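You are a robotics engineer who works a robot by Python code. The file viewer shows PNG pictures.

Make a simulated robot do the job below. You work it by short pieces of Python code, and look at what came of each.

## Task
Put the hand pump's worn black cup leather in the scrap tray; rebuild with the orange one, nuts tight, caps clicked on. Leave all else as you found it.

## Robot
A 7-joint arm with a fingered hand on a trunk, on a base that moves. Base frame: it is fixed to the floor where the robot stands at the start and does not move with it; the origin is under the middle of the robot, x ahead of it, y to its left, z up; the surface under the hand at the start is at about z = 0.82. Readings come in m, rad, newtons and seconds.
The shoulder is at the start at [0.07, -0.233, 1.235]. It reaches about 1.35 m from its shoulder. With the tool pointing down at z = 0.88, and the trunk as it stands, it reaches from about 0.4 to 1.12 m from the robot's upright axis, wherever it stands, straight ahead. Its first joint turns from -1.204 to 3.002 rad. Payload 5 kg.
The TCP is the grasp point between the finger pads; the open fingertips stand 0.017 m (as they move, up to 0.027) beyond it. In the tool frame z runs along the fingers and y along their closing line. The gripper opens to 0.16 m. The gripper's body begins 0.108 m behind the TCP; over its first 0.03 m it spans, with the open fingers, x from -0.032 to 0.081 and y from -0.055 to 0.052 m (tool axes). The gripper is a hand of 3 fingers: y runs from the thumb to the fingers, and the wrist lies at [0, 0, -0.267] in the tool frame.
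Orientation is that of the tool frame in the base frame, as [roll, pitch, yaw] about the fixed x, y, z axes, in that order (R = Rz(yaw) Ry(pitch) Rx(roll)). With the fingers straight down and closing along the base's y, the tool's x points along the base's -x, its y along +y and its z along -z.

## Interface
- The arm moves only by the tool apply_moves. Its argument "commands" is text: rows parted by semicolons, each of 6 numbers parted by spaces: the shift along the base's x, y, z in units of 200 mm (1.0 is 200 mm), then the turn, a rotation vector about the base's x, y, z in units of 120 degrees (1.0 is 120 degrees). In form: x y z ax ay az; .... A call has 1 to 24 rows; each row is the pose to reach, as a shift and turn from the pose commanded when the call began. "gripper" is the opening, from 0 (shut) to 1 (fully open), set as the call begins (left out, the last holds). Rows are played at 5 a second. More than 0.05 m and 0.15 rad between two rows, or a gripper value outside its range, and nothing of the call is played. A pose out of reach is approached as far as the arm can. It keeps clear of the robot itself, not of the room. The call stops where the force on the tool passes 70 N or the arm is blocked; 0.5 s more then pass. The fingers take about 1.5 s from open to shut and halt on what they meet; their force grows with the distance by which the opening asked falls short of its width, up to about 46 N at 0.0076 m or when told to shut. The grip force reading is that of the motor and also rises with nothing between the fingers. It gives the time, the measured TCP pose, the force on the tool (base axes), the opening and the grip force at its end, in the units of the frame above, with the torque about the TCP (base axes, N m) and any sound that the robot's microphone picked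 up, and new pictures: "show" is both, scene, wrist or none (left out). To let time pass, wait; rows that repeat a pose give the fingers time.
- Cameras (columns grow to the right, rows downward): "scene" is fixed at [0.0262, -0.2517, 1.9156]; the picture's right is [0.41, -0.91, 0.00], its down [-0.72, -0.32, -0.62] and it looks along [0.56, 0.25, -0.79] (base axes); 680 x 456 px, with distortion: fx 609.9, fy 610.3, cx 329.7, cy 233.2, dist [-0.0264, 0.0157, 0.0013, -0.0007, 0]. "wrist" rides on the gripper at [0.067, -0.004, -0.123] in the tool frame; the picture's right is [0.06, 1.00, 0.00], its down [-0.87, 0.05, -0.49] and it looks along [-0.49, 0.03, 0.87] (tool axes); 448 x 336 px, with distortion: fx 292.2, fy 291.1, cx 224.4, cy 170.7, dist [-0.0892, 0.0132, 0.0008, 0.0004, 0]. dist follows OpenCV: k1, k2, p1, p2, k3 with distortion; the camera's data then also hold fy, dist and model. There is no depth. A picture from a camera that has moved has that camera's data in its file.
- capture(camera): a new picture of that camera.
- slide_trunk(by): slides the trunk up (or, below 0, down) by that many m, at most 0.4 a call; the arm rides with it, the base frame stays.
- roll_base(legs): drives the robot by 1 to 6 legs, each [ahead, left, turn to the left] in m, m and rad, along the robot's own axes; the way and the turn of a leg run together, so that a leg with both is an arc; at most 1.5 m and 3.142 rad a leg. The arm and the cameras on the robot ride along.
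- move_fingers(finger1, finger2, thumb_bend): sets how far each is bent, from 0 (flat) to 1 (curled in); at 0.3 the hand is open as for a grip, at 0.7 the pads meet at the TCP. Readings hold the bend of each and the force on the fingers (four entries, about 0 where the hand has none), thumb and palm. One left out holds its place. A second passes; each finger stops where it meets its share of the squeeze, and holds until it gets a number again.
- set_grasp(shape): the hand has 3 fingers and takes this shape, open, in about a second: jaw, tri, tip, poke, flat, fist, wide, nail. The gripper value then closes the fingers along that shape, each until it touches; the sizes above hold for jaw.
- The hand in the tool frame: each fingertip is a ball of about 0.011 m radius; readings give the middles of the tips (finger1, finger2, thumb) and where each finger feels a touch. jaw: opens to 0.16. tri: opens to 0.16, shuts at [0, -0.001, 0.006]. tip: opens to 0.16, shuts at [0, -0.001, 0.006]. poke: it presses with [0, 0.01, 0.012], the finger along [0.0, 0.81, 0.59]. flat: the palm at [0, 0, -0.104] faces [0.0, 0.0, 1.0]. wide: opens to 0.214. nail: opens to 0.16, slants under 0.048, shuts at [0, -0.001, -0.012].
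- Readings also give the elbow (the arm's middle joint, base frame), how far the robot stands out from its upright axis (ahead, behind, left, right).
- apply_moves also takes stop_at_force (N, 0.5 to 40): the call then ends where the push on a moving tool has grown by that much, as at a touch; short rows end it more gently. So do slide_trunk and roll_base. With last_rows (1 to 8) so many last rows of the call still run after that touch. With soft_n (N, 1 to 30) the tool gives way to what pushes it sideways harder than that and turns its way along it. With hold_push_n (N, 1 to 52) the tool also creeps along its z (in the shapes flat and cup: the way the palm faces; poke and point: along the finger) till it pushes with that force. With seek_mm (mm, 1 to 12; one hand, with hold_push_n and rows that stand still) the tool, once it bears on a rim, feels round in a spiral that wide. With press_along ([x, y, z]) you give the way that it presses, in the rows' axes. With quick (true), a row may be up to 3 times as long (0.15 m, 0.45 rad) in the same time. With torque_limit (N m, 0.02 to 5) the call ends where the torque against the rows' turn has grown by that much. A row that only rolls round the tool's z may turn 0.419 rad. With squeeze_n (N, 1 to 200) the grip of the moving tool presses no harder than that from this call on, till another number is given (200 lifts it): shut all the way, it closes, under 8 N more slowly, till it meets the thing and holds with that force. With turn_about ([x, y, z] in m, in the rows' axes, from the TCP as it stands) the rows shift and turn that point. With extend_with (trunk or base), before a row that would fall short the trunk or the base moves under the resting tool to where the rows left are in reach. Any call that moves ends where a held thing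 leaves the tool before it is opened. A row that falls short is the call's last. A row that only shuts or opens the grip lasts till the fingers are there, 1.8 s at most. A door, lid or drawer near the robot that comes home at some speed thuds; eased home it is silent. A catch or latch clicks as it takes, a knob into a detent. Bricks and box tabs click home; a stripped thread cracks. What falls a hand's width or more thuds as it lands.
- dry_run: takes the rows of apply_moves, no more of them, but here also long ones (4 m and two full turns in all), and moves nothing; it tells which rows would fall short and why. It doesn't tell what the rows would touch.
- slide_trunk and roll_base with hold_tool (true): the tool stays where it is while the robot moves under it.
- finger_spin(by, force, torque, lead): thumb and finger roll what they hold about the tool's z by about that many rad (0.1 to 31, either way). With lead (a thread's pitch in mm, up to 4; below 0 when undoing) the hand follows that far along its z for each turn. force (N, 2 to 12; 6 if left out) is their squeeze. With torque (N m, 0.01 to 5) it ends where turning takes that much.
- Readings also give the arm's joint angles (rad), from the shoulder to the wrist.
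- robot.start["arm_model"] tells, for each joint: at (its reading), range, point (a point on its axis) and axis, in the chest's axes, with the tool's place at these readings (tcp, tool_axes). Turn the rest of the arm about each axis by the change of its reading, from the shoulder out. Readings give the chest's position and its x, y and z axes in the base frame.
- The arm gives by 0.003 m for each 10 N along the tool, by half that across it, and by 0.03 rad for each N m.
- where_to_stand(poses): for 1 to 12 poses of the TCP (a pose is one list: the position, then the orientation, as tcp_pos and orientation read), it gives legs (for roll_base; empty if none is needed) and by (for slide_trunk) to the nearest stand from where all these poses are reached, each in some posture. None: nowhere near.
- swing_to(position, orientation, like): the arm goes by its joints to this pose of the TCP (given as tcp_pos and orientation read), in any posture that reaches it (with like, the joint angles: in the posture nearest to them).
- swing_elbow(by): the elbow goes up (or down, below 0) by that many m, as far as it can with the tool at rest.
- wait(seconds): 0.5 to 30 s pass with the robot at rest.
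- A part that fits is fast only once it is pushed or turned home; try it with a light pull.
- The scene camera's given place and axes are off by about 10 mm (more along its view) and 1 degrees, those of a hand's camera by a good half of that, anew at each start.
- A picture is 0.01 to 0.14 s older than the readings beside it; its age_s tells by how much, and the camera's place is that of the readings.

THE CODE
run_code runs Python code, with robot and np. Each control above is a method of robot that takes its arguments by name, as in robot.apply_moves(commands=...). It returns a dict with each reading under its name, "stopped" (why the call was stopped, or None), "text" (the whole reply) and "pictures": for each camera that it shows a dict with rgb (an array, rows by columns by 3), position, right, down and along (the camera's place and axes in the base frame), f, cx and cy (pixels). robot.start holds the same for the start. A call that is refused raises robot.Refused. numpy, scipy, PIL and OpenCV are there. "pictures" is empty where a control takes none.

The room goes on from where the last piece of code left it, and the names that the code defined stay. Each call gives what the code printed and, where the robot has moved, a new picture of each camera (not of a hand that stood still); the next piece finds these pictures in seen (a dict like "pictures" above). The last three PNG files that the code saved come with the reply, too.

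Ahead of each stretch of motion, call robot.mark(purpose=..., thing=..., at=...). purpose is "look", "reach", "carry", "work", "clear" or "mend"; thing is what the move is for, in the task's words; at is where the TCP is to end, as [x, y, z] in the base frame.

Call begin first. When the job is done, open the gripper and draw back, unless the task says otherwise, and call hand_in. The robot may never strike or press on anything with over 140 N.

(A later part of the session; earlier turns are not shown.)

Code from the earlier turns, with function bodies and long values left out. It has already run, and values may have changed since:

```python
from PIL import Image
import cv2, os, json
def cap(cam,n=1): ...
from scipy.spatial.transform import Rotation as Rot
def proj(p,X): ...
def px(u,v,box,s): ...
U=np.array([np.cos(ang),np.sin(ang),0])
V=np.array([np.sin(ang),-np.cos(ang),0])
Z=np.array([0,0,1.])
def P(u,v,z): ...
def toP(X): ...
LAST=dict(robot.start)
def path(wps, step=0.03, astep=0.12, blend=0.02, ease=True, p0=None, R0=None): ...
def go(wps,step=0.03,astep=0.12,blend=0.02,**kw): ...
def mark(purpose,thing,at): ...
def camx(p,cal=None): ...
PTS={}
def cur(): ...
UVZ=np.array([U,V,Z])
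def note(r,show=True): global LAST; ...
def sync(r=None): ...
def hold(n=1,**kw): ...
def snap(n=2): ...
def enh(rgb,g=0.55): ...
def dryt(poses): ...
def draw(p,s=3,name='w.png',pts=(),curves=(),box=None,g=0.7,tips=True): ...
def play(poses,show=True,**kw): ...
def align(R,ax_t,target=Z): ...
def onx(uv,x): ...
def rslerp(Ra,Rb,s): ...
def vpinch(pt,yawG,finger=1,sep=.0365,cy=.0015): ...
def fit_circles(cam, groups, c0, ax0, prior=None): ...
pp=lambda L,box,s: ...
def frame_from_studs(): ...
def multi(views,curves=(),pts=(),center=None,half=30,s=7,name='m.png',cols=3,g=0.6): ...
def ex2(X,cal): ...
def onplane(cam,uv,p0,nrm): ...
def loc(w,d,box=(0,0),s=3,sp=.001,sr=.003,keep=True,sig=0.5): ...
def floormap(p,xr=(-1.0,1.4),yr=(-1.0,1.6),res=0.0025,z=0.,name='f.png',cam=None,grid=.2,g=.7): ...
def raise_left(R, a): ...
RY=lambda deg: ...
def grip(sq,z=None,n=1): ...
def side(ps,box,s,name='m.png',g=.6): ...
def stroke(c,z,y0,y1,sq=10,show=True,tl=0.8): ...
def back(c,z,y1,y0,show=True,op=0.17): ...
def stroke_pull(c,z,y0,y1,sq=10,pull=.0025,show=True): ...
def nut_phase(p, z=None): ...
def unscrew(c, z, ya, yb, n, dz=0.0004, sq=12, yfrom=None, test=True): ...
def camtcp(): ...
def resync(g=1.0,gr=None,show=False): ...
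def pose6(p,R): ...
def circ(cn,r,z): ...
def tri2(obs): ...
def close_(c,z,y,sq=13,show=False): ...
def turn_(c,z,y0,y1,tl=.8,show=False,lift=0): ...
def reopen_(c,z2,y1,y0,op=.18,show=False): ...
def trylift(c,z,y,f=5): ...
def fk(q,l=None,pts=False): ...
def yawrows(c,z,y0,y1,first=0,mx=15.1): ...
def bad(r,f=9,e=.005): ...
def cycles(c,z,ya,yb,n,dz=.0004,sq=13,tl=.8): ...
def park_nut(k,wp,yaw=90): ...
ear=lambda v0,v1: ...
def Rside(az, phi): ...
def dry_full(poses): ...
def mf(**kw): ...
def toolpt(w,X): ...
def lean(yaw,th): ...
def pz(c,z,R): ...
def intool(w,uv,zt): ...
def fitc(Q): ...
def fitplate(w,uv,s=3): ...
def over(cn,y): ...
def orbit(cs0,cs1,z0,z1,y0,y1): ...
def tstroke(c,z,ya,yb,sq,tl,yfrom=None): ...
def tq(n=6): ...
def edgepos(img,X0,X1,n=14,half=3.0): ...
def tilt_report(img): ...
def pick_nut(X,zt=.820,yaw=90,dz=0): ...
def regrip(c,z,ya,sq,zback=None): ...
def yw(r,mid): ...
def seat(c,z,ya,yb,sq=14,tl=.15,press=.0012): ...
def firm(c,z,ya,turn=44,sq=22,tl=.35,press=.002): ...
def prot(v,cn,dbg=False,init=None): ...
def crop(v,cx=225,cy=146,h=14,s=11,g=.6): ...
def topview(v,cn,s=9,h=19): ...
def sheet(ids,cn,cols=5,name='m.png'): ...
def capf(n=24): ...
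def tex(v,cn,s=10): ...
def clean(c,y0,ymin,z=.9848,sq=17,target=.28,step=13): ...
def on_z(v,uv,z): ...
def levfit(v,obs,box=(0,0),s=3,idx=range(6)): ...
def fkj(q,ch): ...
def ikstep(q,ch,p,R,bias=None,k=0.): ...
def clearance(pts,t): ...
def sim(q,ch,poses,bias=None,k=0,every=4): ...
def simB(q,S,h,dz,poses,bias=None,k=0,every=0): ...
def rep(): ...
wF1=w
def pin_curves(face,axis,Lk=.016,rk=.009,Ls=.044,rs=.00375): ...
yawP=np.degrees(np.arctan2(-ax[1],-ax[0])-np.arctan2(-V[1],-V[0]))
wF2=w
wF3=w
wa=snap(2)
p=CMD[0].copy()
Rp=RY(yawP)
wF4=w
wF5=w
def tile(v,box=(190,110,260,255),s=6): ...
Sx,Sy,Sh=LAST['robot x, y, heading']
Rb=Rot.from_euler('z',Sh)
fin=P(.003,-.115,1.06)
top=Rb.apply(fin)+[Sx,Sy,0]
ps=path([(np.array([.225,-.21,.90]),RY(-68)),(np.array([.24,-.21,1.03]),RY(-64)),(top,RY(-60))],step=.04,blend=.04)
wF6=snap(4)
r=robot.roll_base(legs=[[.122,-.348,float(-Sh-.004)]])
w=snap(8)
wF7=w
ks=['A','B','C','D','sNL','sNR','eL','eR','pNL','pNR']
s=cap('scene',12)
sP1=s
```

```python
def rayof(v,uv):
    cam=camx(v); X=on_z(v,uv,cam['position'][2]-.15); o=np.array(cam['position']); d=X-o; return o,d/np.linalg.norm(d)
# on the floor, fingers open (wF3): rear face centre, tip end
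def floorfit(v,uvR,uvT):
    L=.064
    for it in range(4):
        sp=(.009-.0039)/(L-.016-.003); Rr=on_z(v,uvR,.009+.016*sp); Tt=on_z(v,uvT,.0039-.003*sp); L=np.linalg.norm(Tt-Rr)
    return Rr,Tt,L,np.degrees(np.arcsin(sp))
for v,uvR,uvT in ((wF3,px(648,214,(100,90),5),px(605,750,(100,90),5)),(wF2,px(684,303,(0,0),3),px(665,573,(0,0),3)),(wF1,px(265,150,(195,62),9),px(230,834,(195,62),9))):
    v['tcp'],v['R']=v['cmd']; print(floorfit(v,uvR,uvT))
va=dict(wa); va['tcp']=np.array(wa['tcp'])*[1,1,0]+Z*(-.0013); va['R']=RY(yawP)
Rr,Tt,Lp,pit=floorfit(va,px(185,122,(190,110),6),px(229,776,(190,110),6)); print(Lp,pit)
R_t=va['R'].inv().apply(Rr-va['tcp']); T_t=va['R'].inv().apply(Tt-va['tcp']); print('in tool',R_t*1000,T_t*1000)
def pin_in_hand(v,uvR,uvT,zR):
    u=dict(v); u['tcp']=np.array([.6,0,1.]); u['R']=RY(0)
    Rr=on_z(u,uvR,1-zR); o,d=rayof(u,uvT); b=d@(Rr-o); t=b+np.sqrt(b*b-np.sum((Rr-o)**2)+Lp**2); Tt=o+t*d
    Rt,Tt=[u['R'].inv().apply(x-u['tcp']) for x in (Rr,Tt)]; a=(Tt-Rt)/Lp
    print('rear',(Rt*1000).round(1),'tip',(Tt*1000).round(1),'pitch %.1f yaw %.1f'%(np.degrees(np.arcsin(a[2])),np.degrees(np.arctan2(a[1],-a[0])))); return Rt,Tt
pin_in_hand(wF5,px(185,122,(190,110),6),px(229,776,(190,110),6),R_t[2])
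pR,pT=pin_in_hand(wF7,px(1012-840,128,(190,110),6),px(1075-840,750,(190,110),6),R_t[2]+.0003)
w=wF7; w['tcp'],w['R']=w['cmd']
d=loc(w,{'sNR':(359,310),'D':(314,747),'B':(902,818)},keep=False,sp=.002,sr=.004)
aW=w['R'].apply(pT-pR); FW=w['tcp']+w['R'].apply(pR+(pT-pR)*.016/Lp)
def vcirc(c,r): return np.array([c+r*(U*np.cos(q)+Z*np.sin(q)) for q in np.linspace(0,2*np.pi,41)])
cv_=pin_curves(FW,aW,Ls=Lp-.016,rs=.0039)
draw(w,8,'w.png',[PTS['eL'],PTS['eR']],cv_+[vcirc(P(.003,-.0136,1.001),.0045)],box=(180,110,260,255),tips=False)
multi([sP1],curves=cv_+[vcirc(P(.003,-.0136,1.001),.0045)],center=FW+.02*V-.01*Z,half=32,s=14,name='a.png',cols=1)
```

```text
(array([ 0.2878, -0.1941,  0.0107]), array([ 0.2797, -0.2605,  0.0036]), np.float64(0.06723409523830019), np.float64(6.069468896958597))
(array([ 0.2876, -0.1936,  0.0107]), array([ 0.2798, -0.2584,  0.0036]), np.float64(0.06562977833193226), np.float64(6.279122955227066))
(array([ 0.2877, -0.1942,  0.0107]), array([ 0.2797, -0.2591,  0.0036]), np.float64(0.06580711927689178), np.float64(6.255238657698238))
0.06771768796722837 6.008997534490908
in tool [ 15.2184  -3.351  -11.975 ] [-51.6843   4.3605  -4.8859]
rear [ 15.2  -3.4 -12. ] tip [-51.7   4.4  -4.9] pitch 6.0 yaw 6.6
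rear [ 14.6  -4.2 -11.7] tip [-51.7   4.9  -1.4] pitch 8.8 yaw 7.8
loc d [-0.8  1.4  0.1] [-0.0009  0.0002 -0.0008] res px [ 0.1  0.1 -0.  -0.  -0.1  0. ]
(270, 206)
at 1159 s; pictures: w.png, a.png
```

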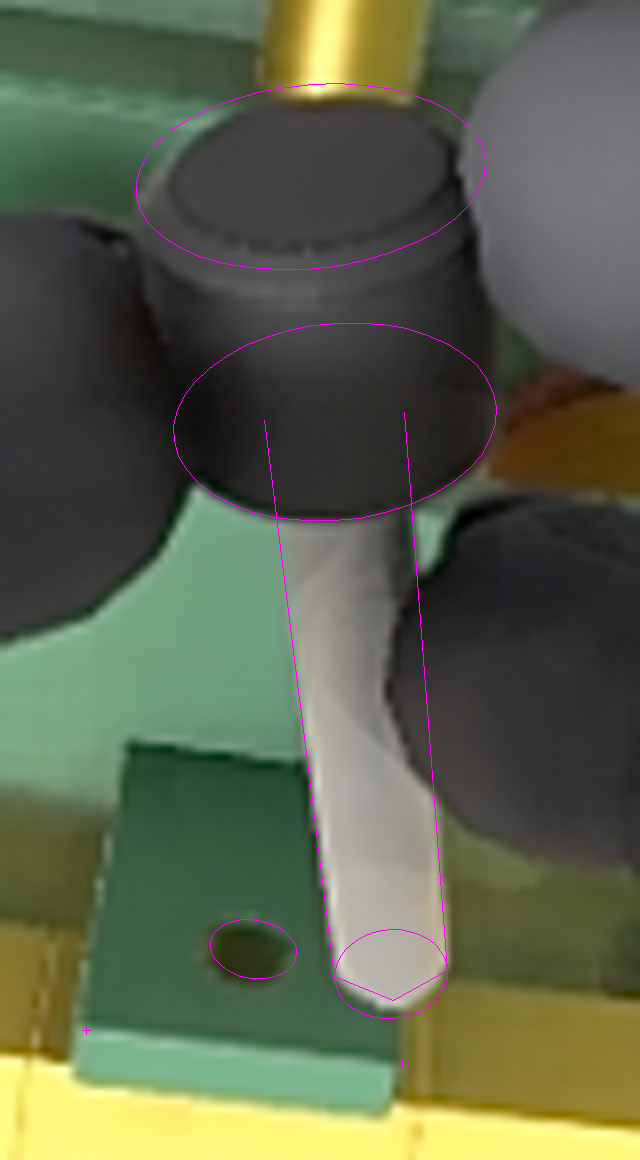

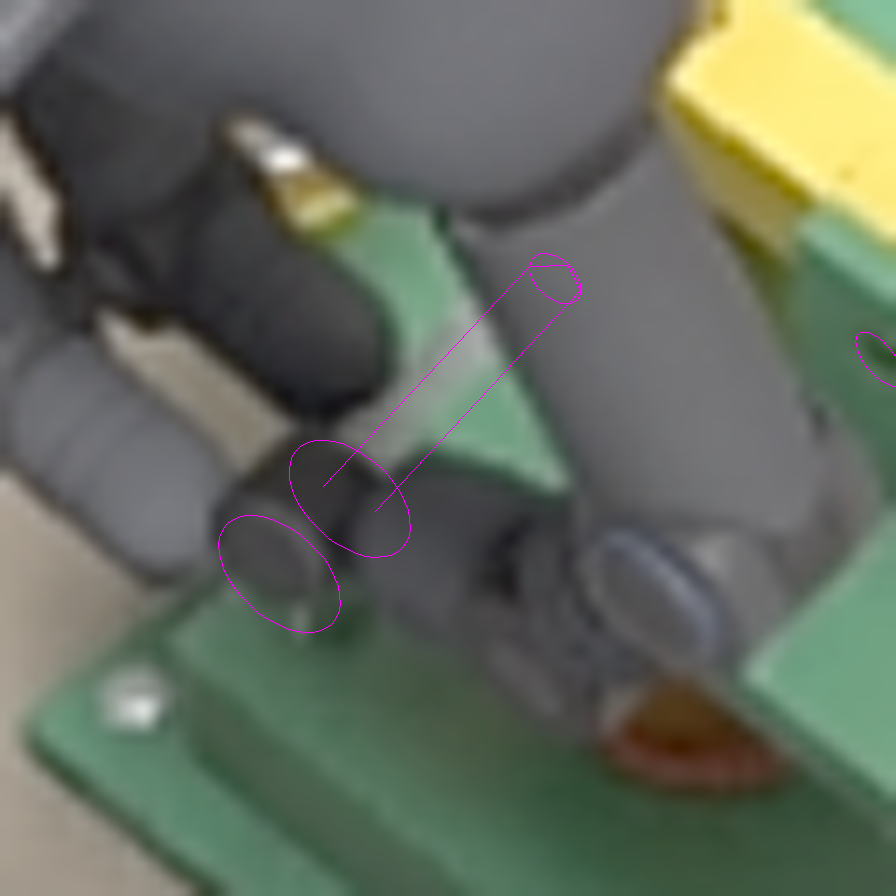

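```python
import inspect
w=snap(3); w['tcp'],w['R']=wF7['tcp'],wF7['R']
pinc=lambda v,pR=None,pT=None:(lambda a,b:pin_curves(a+(b-a)/np.linalg.norm(b-a)*.016,b-a,Ls=Lp-.016))(v['tcp']+v['R'].apply(globals()['pR'] if pR is None else pR),v['tcp']+v['R'].apply(globals()['pT'] if pT is None else pT))
draw(w,3,'w.png',curves=[vcirc(P(.0027,-.0136,1.001),.0045)]+pinc(w),tips=False)
s=cap('scene',3); Image.fromarray(cv2.resize(s['rgb'],None,fx=2,fy=2,interpolation=cv2.INTER_CUBIC)).save('s.png')
print(LAST['text'])
```

```text
   cam-tcp [   1.7 -115.4 1060.8]
t: 1158.8
tcp_pos: [0.5923, 0.075, 1.0611]
orientation: [-3.138, -0.004, 2.885]
force: [-0.3, 0.0, -0.7]
ft_torque: [-0.02, 0.0, 0.04]
opening: 0.0098
finger_force: 5.4
shape: nail
bend: [0.73, 0.73, 0.57]
finger forces: [2.4, 1.2, 0.0, 0.0, 3.7, 0.0]
fingertips: [[0.0148, 0.0149, -0.0116], [-0.0153, 0.013, -0.0116], [0.0009, -0.0202, -0.0136]]
touch: [[0.0135, 0.006, -0.0117], [-0.0161, 0.0053, -0.0085], [0.002, -0.0099, -0.0104]]
joint angles: [2.176, 0.246, -1.868, 2.04, -1.182, 0.459, 2.053]
elbow: [0.5297, -0.3353, 1.5449]
trunk travel left (down, up): [-0.63, 0.31]
robot x, y, heading: [0.003, 0.0009, 0.001]
stands out: [0.652, 0.28, 0.28, 0.424]
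chest position: [0.007, -0.0017, 1.2401]
chest axes: [[1.0, -0.0006, -0.0052], [0.0006, 1.0, 0.0027], [0.0052, -0.0027, 1.0]]
at 1159 s; pictures: w.png, s.png
```

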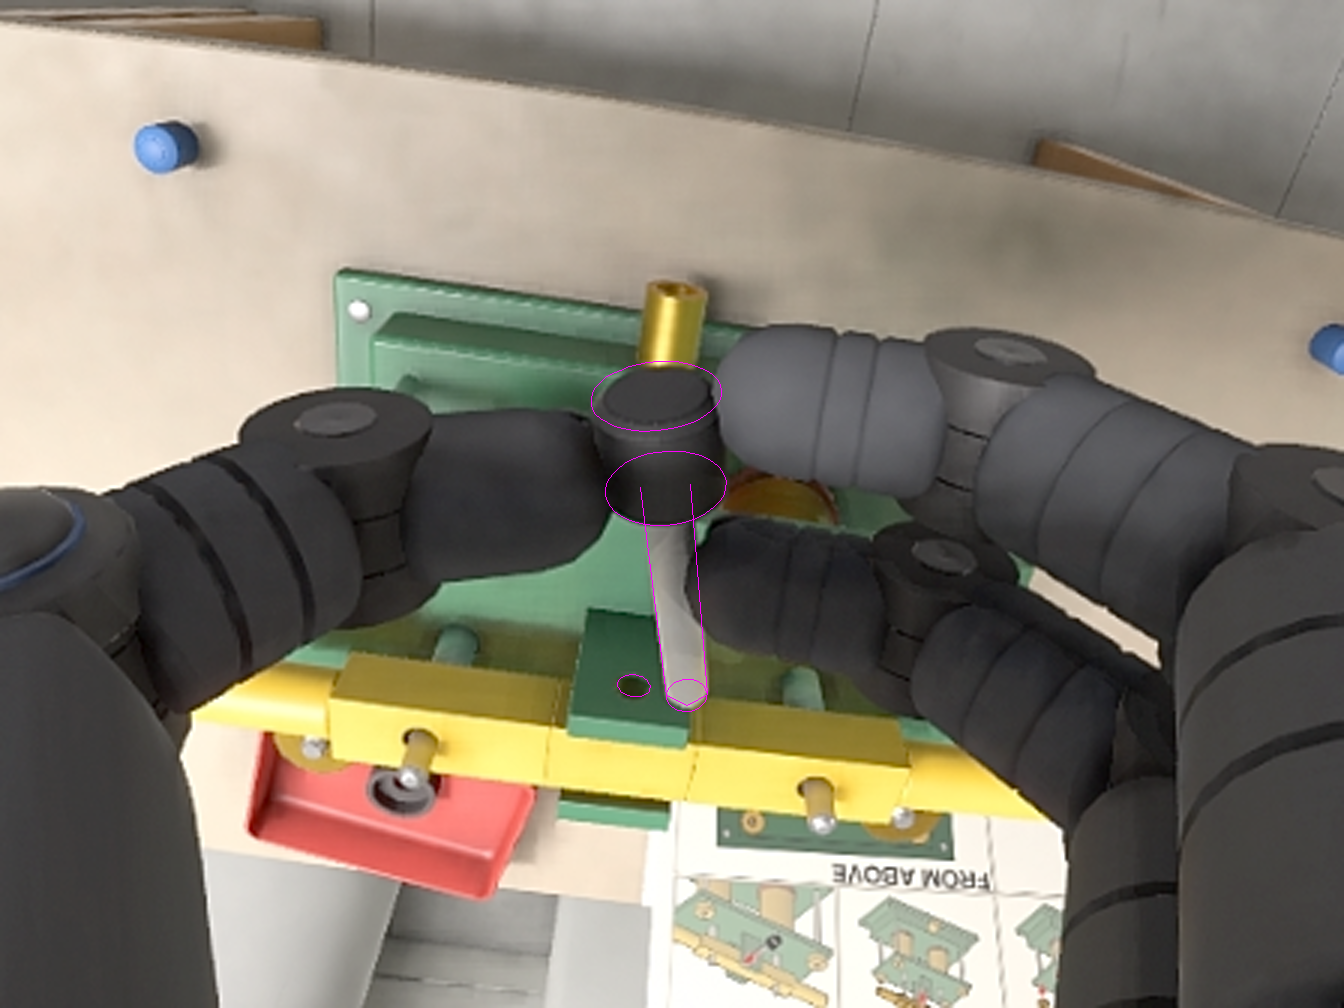

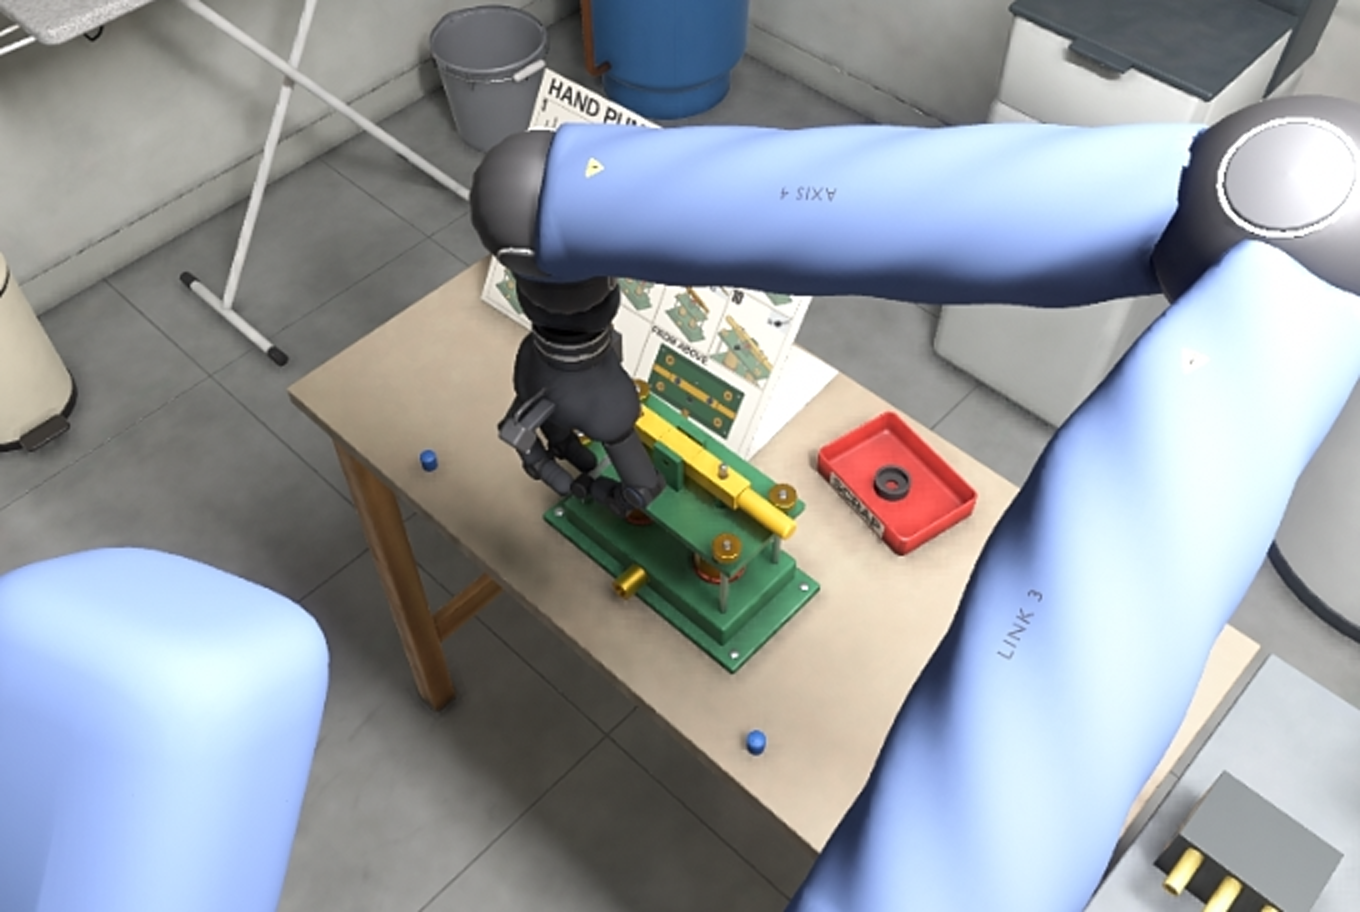

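```python
a=(pT-pR)/np.linalg.norm(pT-pR)
R1=align(cur()[1],a,V)
# keep tool y level
HOLE=P(.0027,-.0136,1.001)
off=UVZ.T@np.array([-.0008,.0014,.0001])
p1=HOLE-V*.010-R1.apply(pT)-off
print((toP(p1)*1000).round(1), (UVZ@R1.as_matrix()).round(3))
mid=p1-V*.018+Z*.012
ps=path([(mid,R1),(p1,R1)],step=.008,astep=.03,blend=.012)
print(len(ps),dryt(ps))
mark('carry','pivot pin',p1)
r=play(ps,stop_at_force=4)
w=snap(3); w['tcp'],w['R']=w['cmd'][0]+off,w['cmd'][1]
draw(w,3,'w.png',curves=[vcirc(HOLE,.0045)]+pinc(w),tips=False)
s=cap('scene',4); draw(s,8,'s.png',curves=[vcirc(HOLE,.0045)]+pinc(w),box=(270,190,390,290))
```

```text
[  5.5 -76.1 991.6] [[ 0.133  0.991 -0.021]
 [-0.979  0.135  0.152]
 [-0.154 -0.    -0.988]]
14 every row is in reach
t=1162.6 P [  5.2 -75.8 991.8] cmd [  5.5 -76.1 991.6] yaw -7.9 dR [ 0.003  0.001 -0.002] F [-0.5  0.6 -0.2] T [-0.   -0.01 -0.02] op 0.0097 ff 5.0 [2.4, 1.1, 0.1, 0.0, 3.5, 0.1] | stop: None
    ['touch: [[0.0143, 0.0055, -0.0126], [-0.0162, 0.005, -0.0096], [0.0022, -0.0102, -0.0119]]', "joints allow a turn about the tool's z of: [0.698, -5.411]"]
   cam-tcp [  6.5 -75.9 991.3]
at 1163 s; pictures: scene, wrist, w.png, s.png
```

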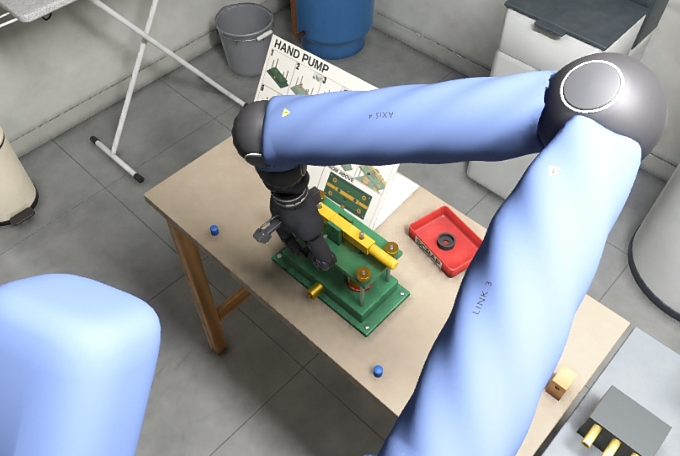

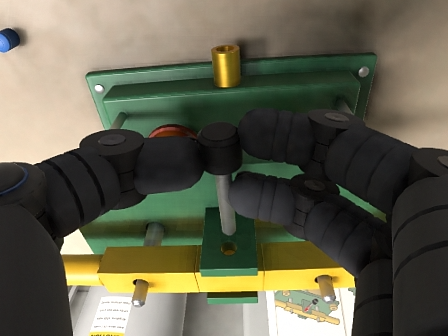

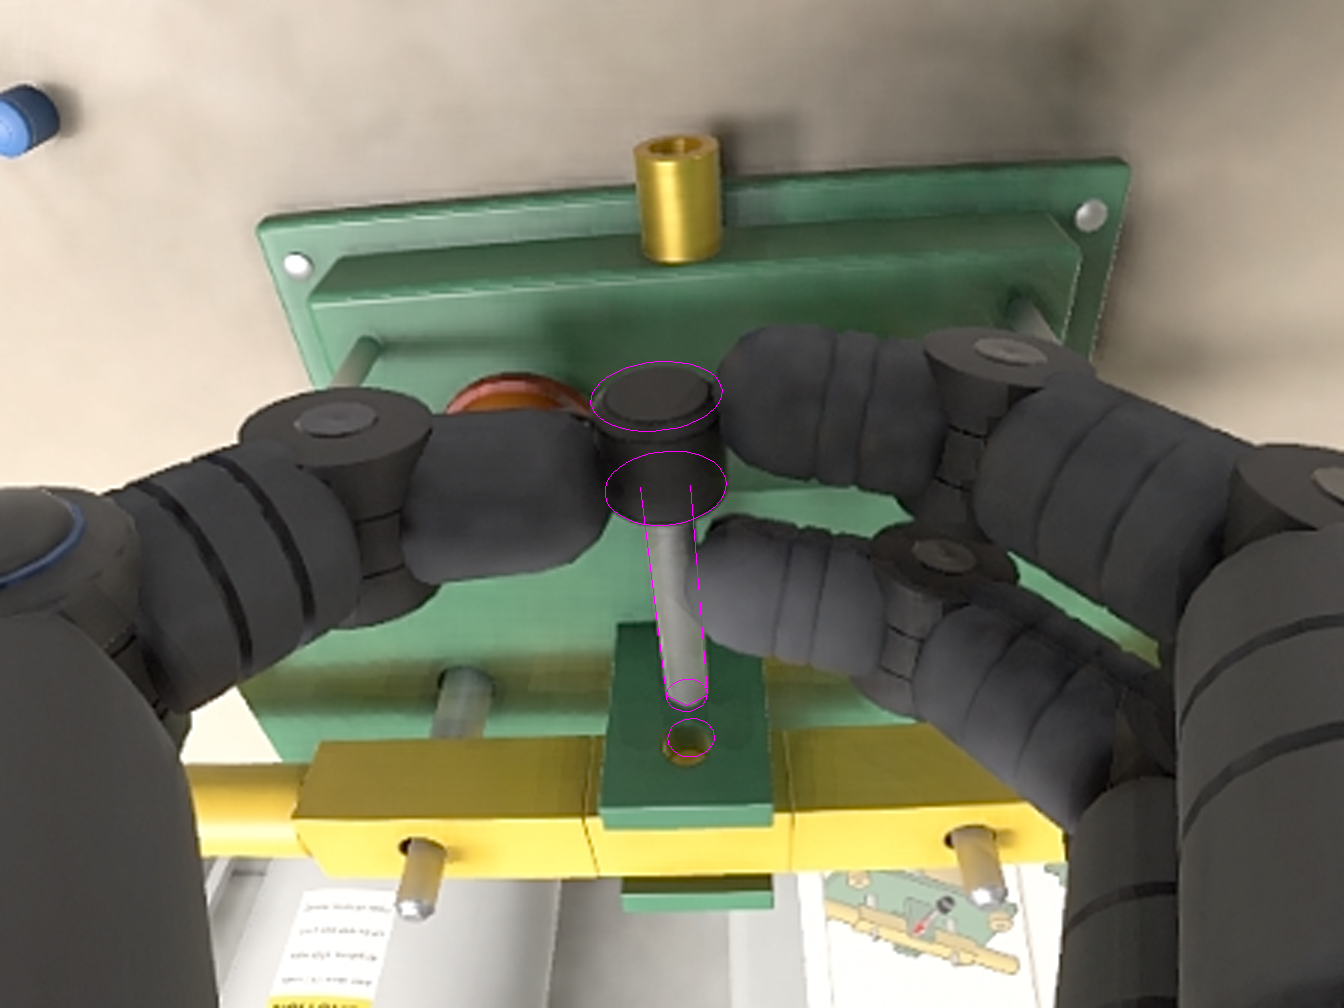

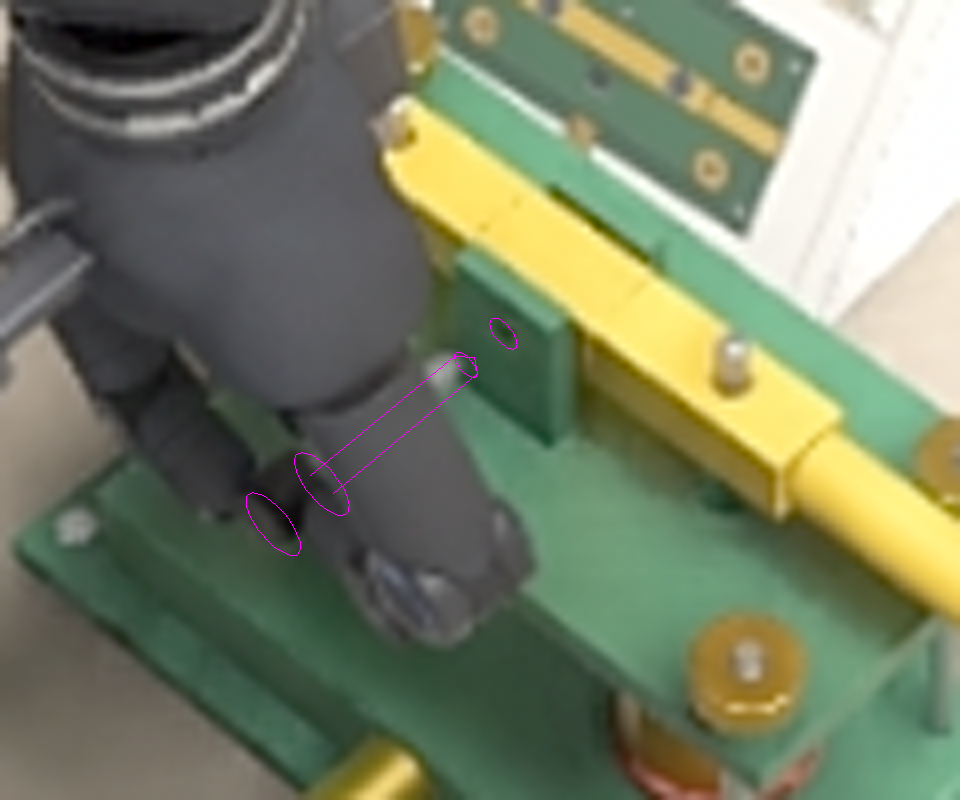

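```python
wI1=w
print({k:(toP(v)*1000).round(1).tolist() for k,v in PTS.items()})
draw(w,8,'w.png',pts=[PTS[k] for k in ('eL','eR')],curves=[vcirc(HOLE,.0045)],box=(180,190,280,310),tips=False,g=.55)
s=cap('scene',8); sI1=s
draw(s,20,'s.png',box=(315,215,350,250),g=.6)
draw(s,20,'s2.png',curves=[vcirc(HOLE,.0045),np.array([P(-.0127,-.0136,.967),P(-.0127,-.0136,1.015),P(.0186,-.0136,1.015),P(.0186,-.0136,.967)])]+pinc(w),box=(315,215,350,250),g=.6)
```

```text
{'A': [101.4, -33.6, 983.5], 'B': [101.5, 47.0, 983.5], 'C': [-95.4, -33.6, 983.5], 'D': [-95.7, 46.7, 983.5], 'capL': [58.0, 6.3, 1029.7], 'capR': [-52.2, 6.4, 1030.1], 'cup': [-220.5, 20.1, 836.8], 'eL': [18.5, -13.6, 1015.0], 'eR': [-12.7, -13.3, 1015.6], 'lFL': [83.2, 17.2, 1013.0], 'lFR': [-77.3, 18.0, 1010.9], 'lNL': [83.2, -5.5, 1011.3], 'lNR': [-77.4, -4.3, 1010.2], 'pNL': [118.4, -48.6, 967.1], 'pNR': [-112.2, -48.2, 967.1], 'sNL': [132.0, -49.4, 835.0], 'sNR': [-125.9, -49.1, 834.9], 'rodL': [58.6, 5.8, 1025.8], 'sFR': [-125.9, 61.7, 834.4], 'hL': [57.8, 6.6, 967.0], 'hB': [100.8, 47.0, 967.0], 'sFL': [132.0, 61.7, 835.0]}
at 1163 s; pictures: w.png, s.png, s2.png
```

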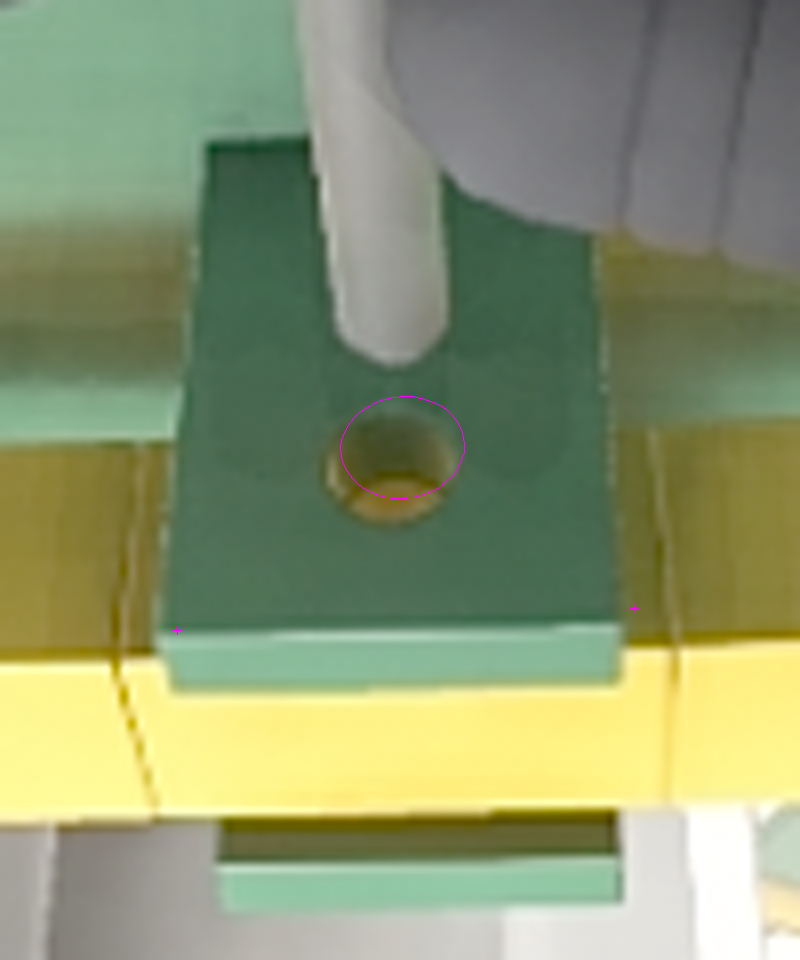

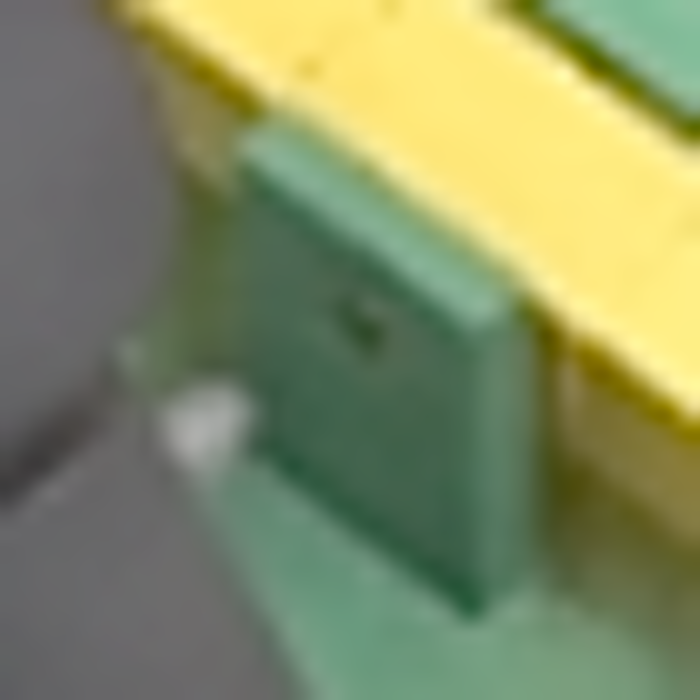

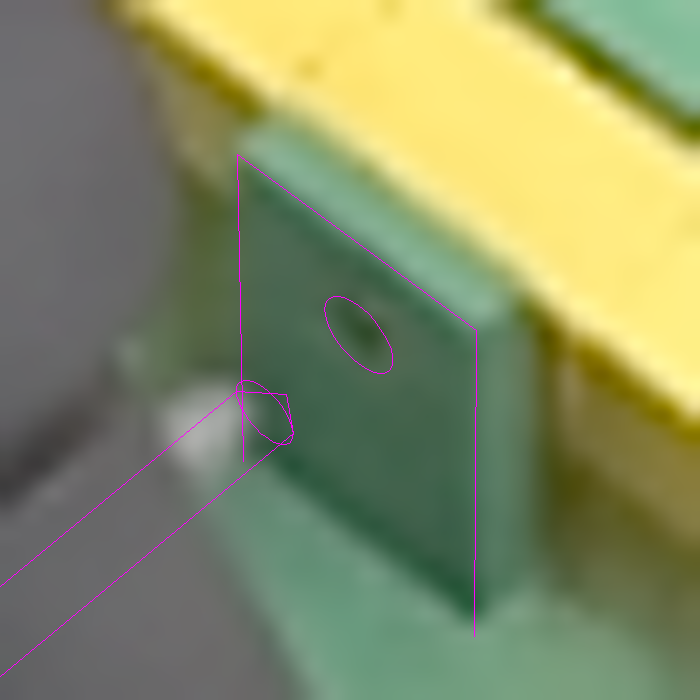

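```python
b8=(180,190)
to3=lambda uv:tuple((np.array(px(*uv,b8,8))+.5)*3-.5)
PTS['eR2']=P(-.0129,-.0136,1.015); PTS['eL2']=P(.0183,-.0136,1.015); PTS['hole']=HOLE; PTS['eRb']=P(-.0129,-.0136,.967)
d=loc(wI1,{'sNR':(297,265),'sNL':(1091,214),'eR2':to3((160,632)),'eL2':to3((620,622)),'hole':to3((390,465)),'eRb':to3((207,145))},keep=False,sp=.002,sr=.004)
def sil(v,tip,a,rs=.0039,ch=.0018,rt=.0023,L=.03):
    e1=np.cross(a,Z); e1/=np.linalg.norm(e1); e2=np.cross(e1,a)
    ring=lambda c,r:np.array([c+r*(e1*np.cos(q)+e2*np.sin(q)) for q in np.linspace(0,2*np.pi,41)])
    X=np.vstack([ring(tip,rt),ring(tip-a*ch,rs),ring(tip-a*L,rs)])
    uv=np.array(proj(camx(v),X),dtype=np.float32); h=cv2.convexHull(uv,returnPoints=False).ravel()
    return X[np.r_[h,h[0]]]
o,dd=rayof(wI1,px(391,325,b8,8))
print('ray',(UVZ@dd).round(3))
T0=wI1['tcp']+wI1['R'].apply(pT); t0=(T0-o)@dd
tl=[]
for k in (0,-.002,-.004,-.006):
    T=o+dd*(t0+k); print(k,(toP(T)*1000).round(1))
    draw(sI1,14,'_a.png',curves=[sil(sI1,T,V),vcirc(HOLE,.0045)],box=(317,225,342,245),g=.6); A=np.array(Image.open('_a.png'))
    draw(wI1,14,'_a.png',curves=[sil(wI1,T,V),vcirc(HOLE,.0045)],box=(217,218,242,260),g=.6,tips=False); B=np.array(Image.open('_a.png'))
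    tl.append(np.vstack([A,B]))
os.remove('_a.png')
Image.fromarray(np.hstack(tl)).save('m.png')
```

```text
loc d [ 0.3 -0.4 -0.1] [-0.0021  0.0005 -0.0015] res px [-0.5  0.5  0.4  0.5  0.4  0.5 -0.5  0.3 -0.  -0.3  0.2 -1.4]
ray [-0.056  0.777 -0.627]
0 [  3.6 -27.  999. ]
-0.002 [   3.8  -28.6 1000.2]
-0.004 [   3.9  -30.1 1001.5]
-0.006 [   4.   -31.7 1002.8]
at 1163 s; pictures: m.png
```

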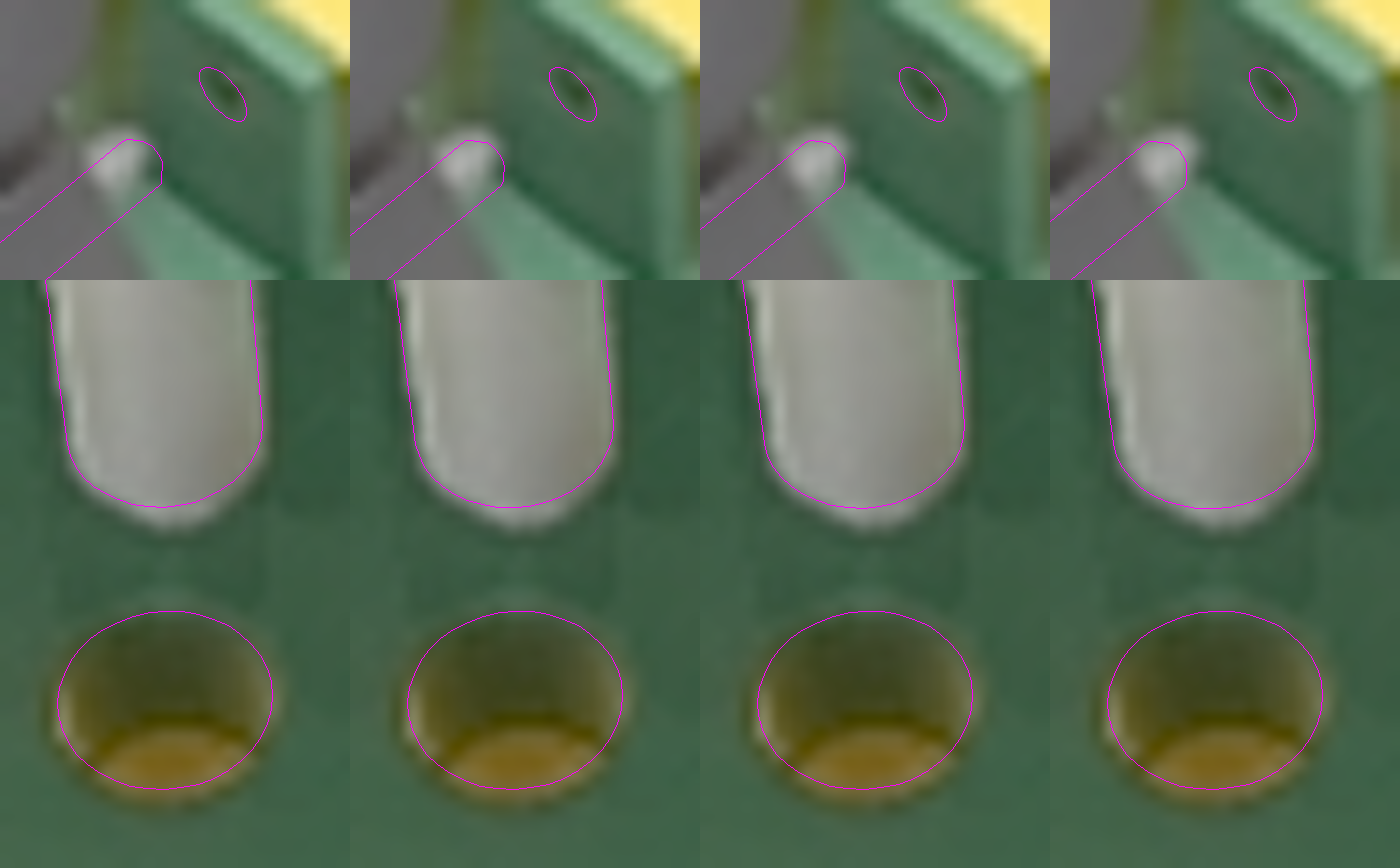

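```python
T=o+dd*(t0-.0045)+V*.0015
pT2=wI1['R'].inv().apply(T-wI1['tcp']); aT=wI1['R'].inv().apply(V); print((pT2*1000).round(1))
p0,R1=cur()
dl=HOLE-T; print((UVZ@dl*1000).round(1))
p2=p0+dl-V*.002
ps=[(p0+(p2-p0)*k,R1) for k in (.3,.6,.85,1)]
mark('work','pivot pin',p2+V*.02)
r=play(ps,stop_at_force=2)
def look_pin(tag):
    w=snap(3); w['tcp'],w['R']=w['cmd'][0]+wI1['d'][:3],Rot.from_rotvec(wI1['d'][3:])*w['cmd'][1]
    T=w['tcp']+w['R'].apply(pT2); print('tip',(toP(T)*1000).round(1)); s=cap('scene',6)
    draw(s,20,'s.png',curves=[sil(s,T,V,ch=.003,rt=.0018),vcirc(HOLE,.0047)],box=(315,215,350,250),g=.6)
    draw(w,8,'w.png',curves=[sil(w,T,V,ch=.003,rt=.0018),vcirc(HOLE,.0047)],pts=[PTS['eR2'],PTS['eL2']],box=(170,170,290,300),g=.55,tips=False)
    return w,s
wI2,sI2=look_pin(2)
```

```text
[-48.4   4.6  -2.8]
[-1.2 15.4 -0.8]
t=1163.7 P [  4.6 -60.9 990.7] cmd [  4.3 -62.7 990.8] yaw -7.9 dR [ 0.003  0.003 -0.002] F [ 0.  -0.2 -0.4] T [-0.   -0.03 -0.05] op 0.0097 ff 5.2 [2.5, 1.1, 0.0, 0.1, 3.6, 0.1] | stop: None
    ['touch: [[0.014, 0.0063, -0.0118], [-0.0157, 0.0048, -0.0086], [0.0019, -0.0102, -0.0114]]', "joints allow a turn about the tool's z of: [0.698, -5.411]"]
   cam-tcp [  4.2 -61.1 991.1]
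tip [   2.7  -15.6 1001. ]
at 1164 s; pictures: scene, wrist, s.png, w.png
```

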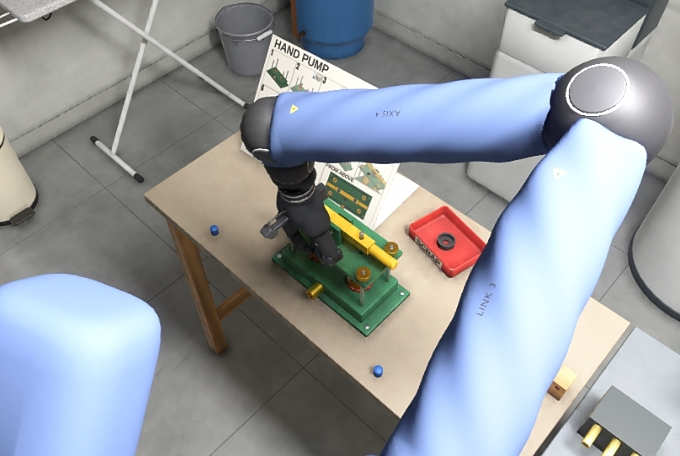

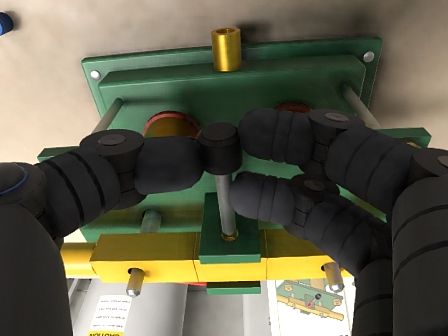

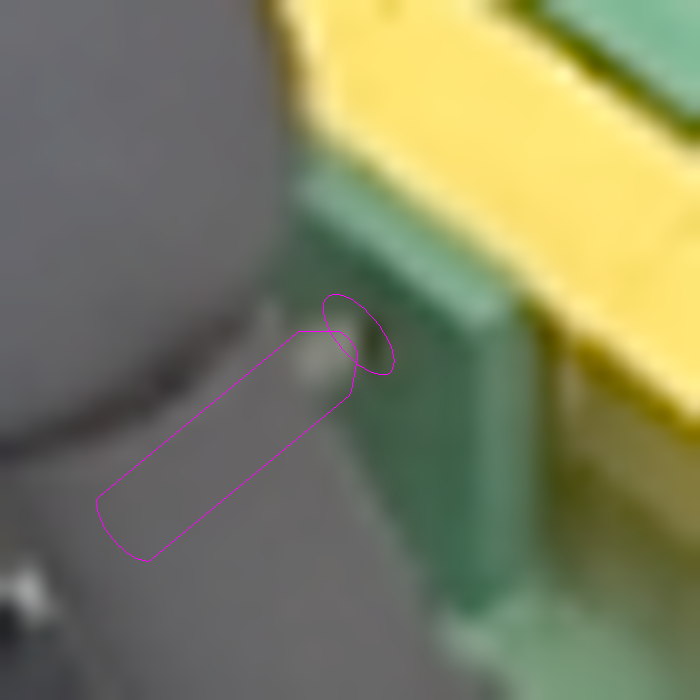

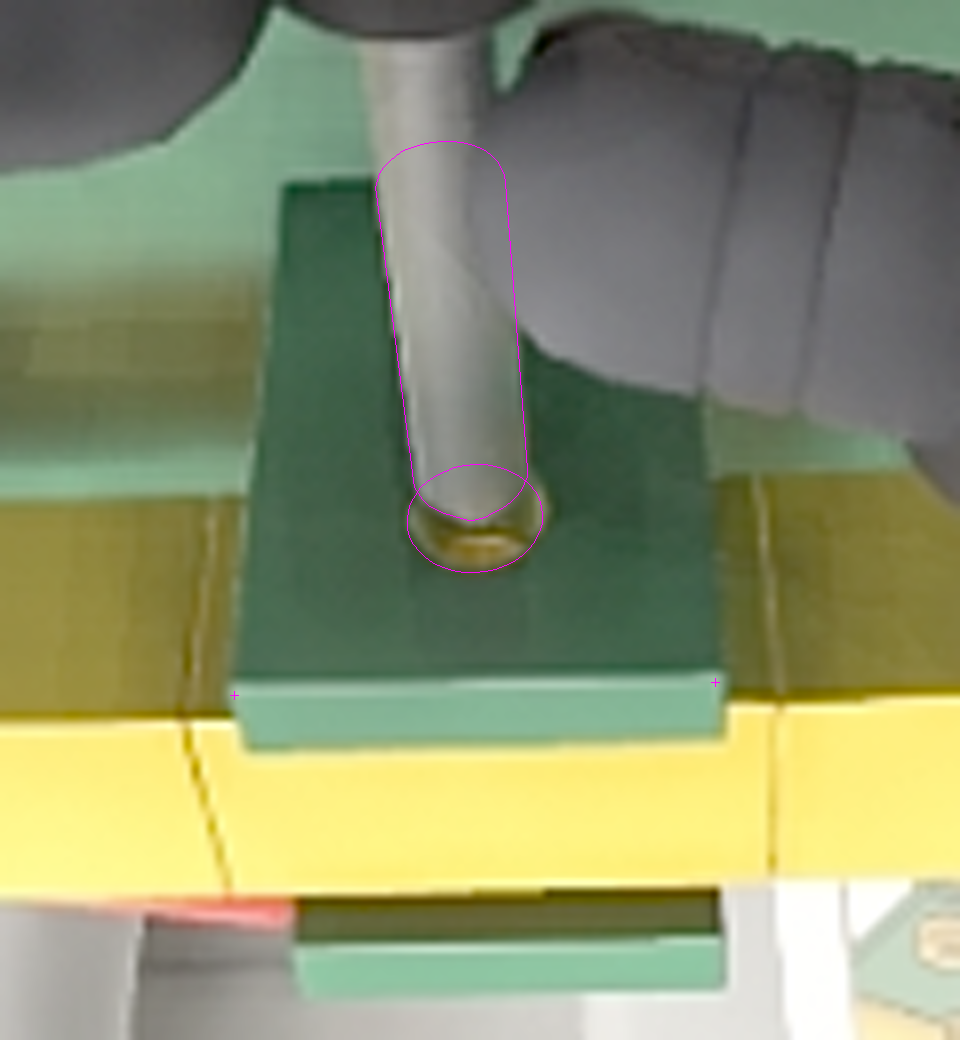

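```python
p0,R1=cur()
ps=[(p0+V*k+U*.0002,R1) for k in (.002,.004,.006,.009,.012,.015,.018,.020)]
r=play(ps,stop_at_force=3)
wI3,sI3=look_pin(3)
```

```text
t=1165.7 P [  5.5 -41.  990.6] cmd [  4.5 -42.7 990.8] yaw -7.9 dR [ 0.003  0.003 -0.002] F [ 0.3 -0.2  0.2] T [ 0.01  0.02 -0.03] op 0.0098 ff 4.6 [2.5, 1.3, 0.0, 0.0, 3.7, 0.0] | stop: None
    ['touch: [[0.0145, 0.0056, -0.0122], [-0.0159, 0.0052, -0.009], [0.0019, -0.0107, -0.0109]]', "joints allow a turn about the tool's z of: [0.698, -5.411]"]
   cam-tcp [  4.3 -41.2 991.8]
tip [   2.9    4.4 1001. ]
at 1166 s; pictures: scene, wrist, s.png, w.png
```

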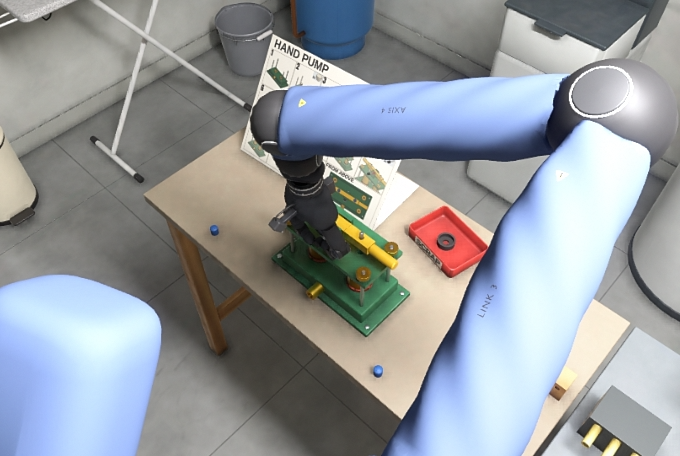

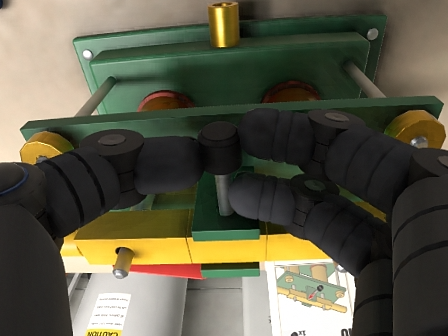

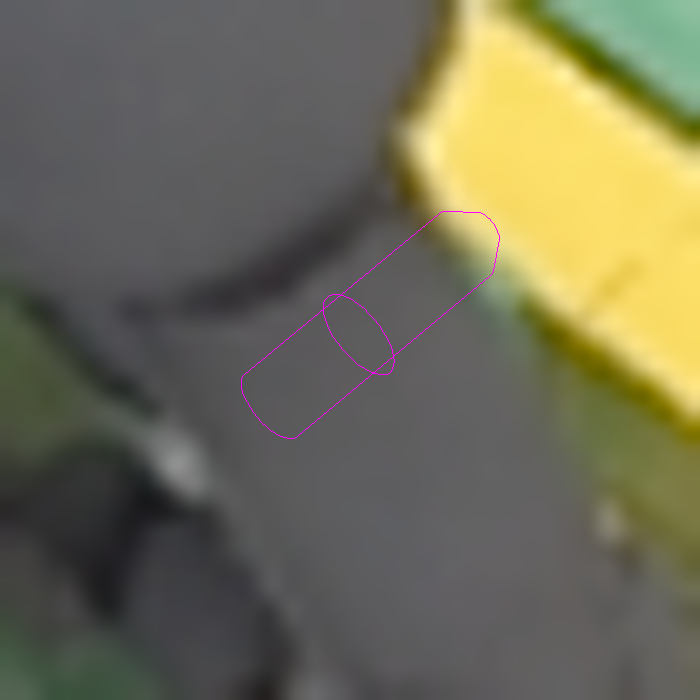

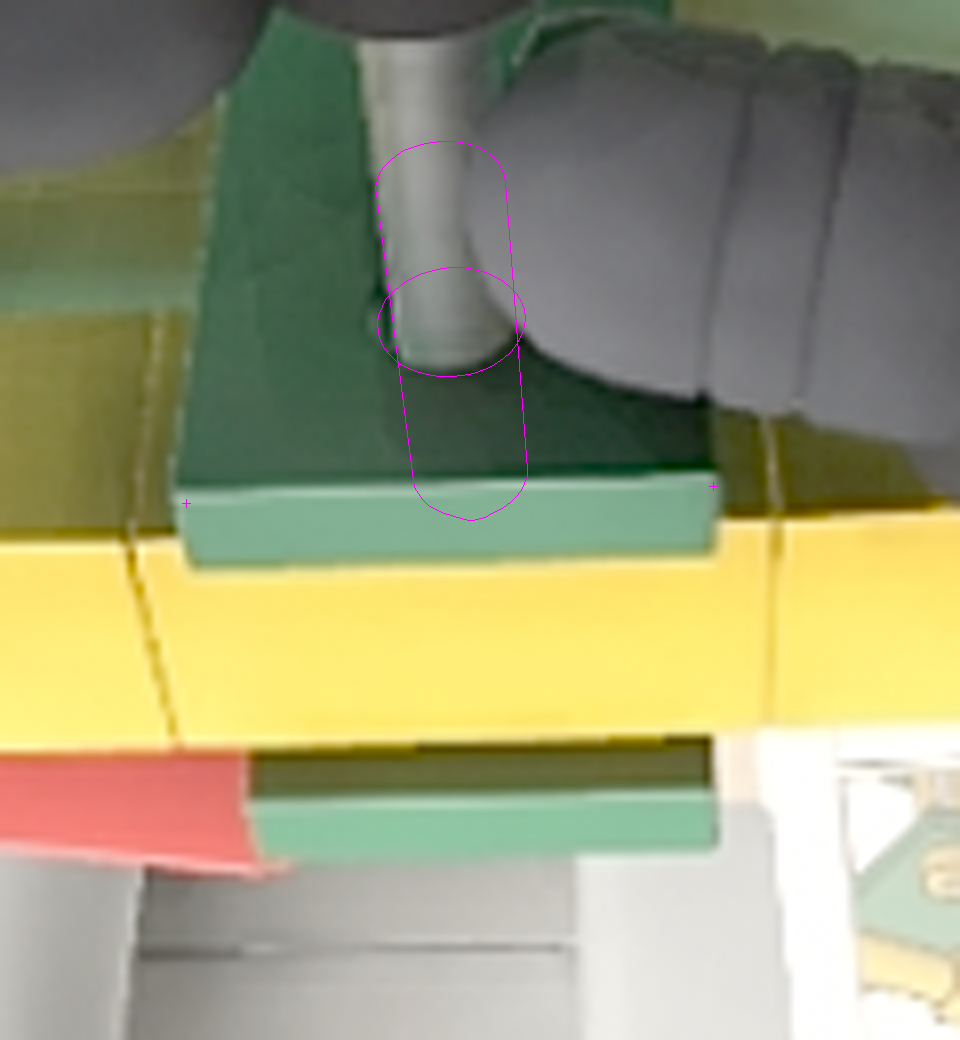

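```python
p0,R1=cur()
mark('clear','pivot pin',p0-V*.046)
r=hold(1,gripper=.2); print(np.round(np.array(r['fingertips'])*1000,1).tolist())
r=go([(p0-V*.046,R1)],step=.015,stop_at_force=3)
w=snap(2); w['tcp'],w['R']=w['cmd'][0]+wI1['d'][:3],Rot.from_rotvec(wI1['d'][3:])*w['cmd'][1]; wI4=w
draw(w,3,'w.png',curves=pin_curves(P(.0027,-.0425,1.001),V,Ls=.03),pts=[PTS['eR2'],PTS['eL2']])
```

```text
t=1167.0 P [  5.4 -41.2 990.6] cmd [  4.5 -42.7 990.8] yaw -7.9 dR [ 0.003  0.003 -0.002] F [ 0.3 -0.5  0.4] T [ 0.   -0.02  0.01] op 0.0302 ff 0.1 [0.0, 0.0, 0.1, 0.0, 0.0, 0.0] | stop: None
    ['mean force: [-0.01, 0.2, 0.13]', "joints allow a turn about the tool's z of: [0.698, -5.411]"]
[[15.0, 26.4, -11.5], [-15.0, 26.3, -11.4], [0.3, -28.1, -13.3]]
t=1169.4 P [  3.9 -88.5 991. ] cmd [  4.5 -88.7 990.8] yaw -7.9 dR [ 0.001  0.003 -0.002] F [ 0.1 -0.4 -0.2] T [-0.01  0.   -0.01] op 0.0305 ff 0.1 [0.0, 0.0, 0.0, 0.0, 0.0, 0.0] | stop: None
    ["joints allow a turn about the tool's z of: [0.698, -5.411]"]
   cam-tcp [  4.6 -86.3 992.3]
at 1169 s; pictures: scene, wrist, w.png
```

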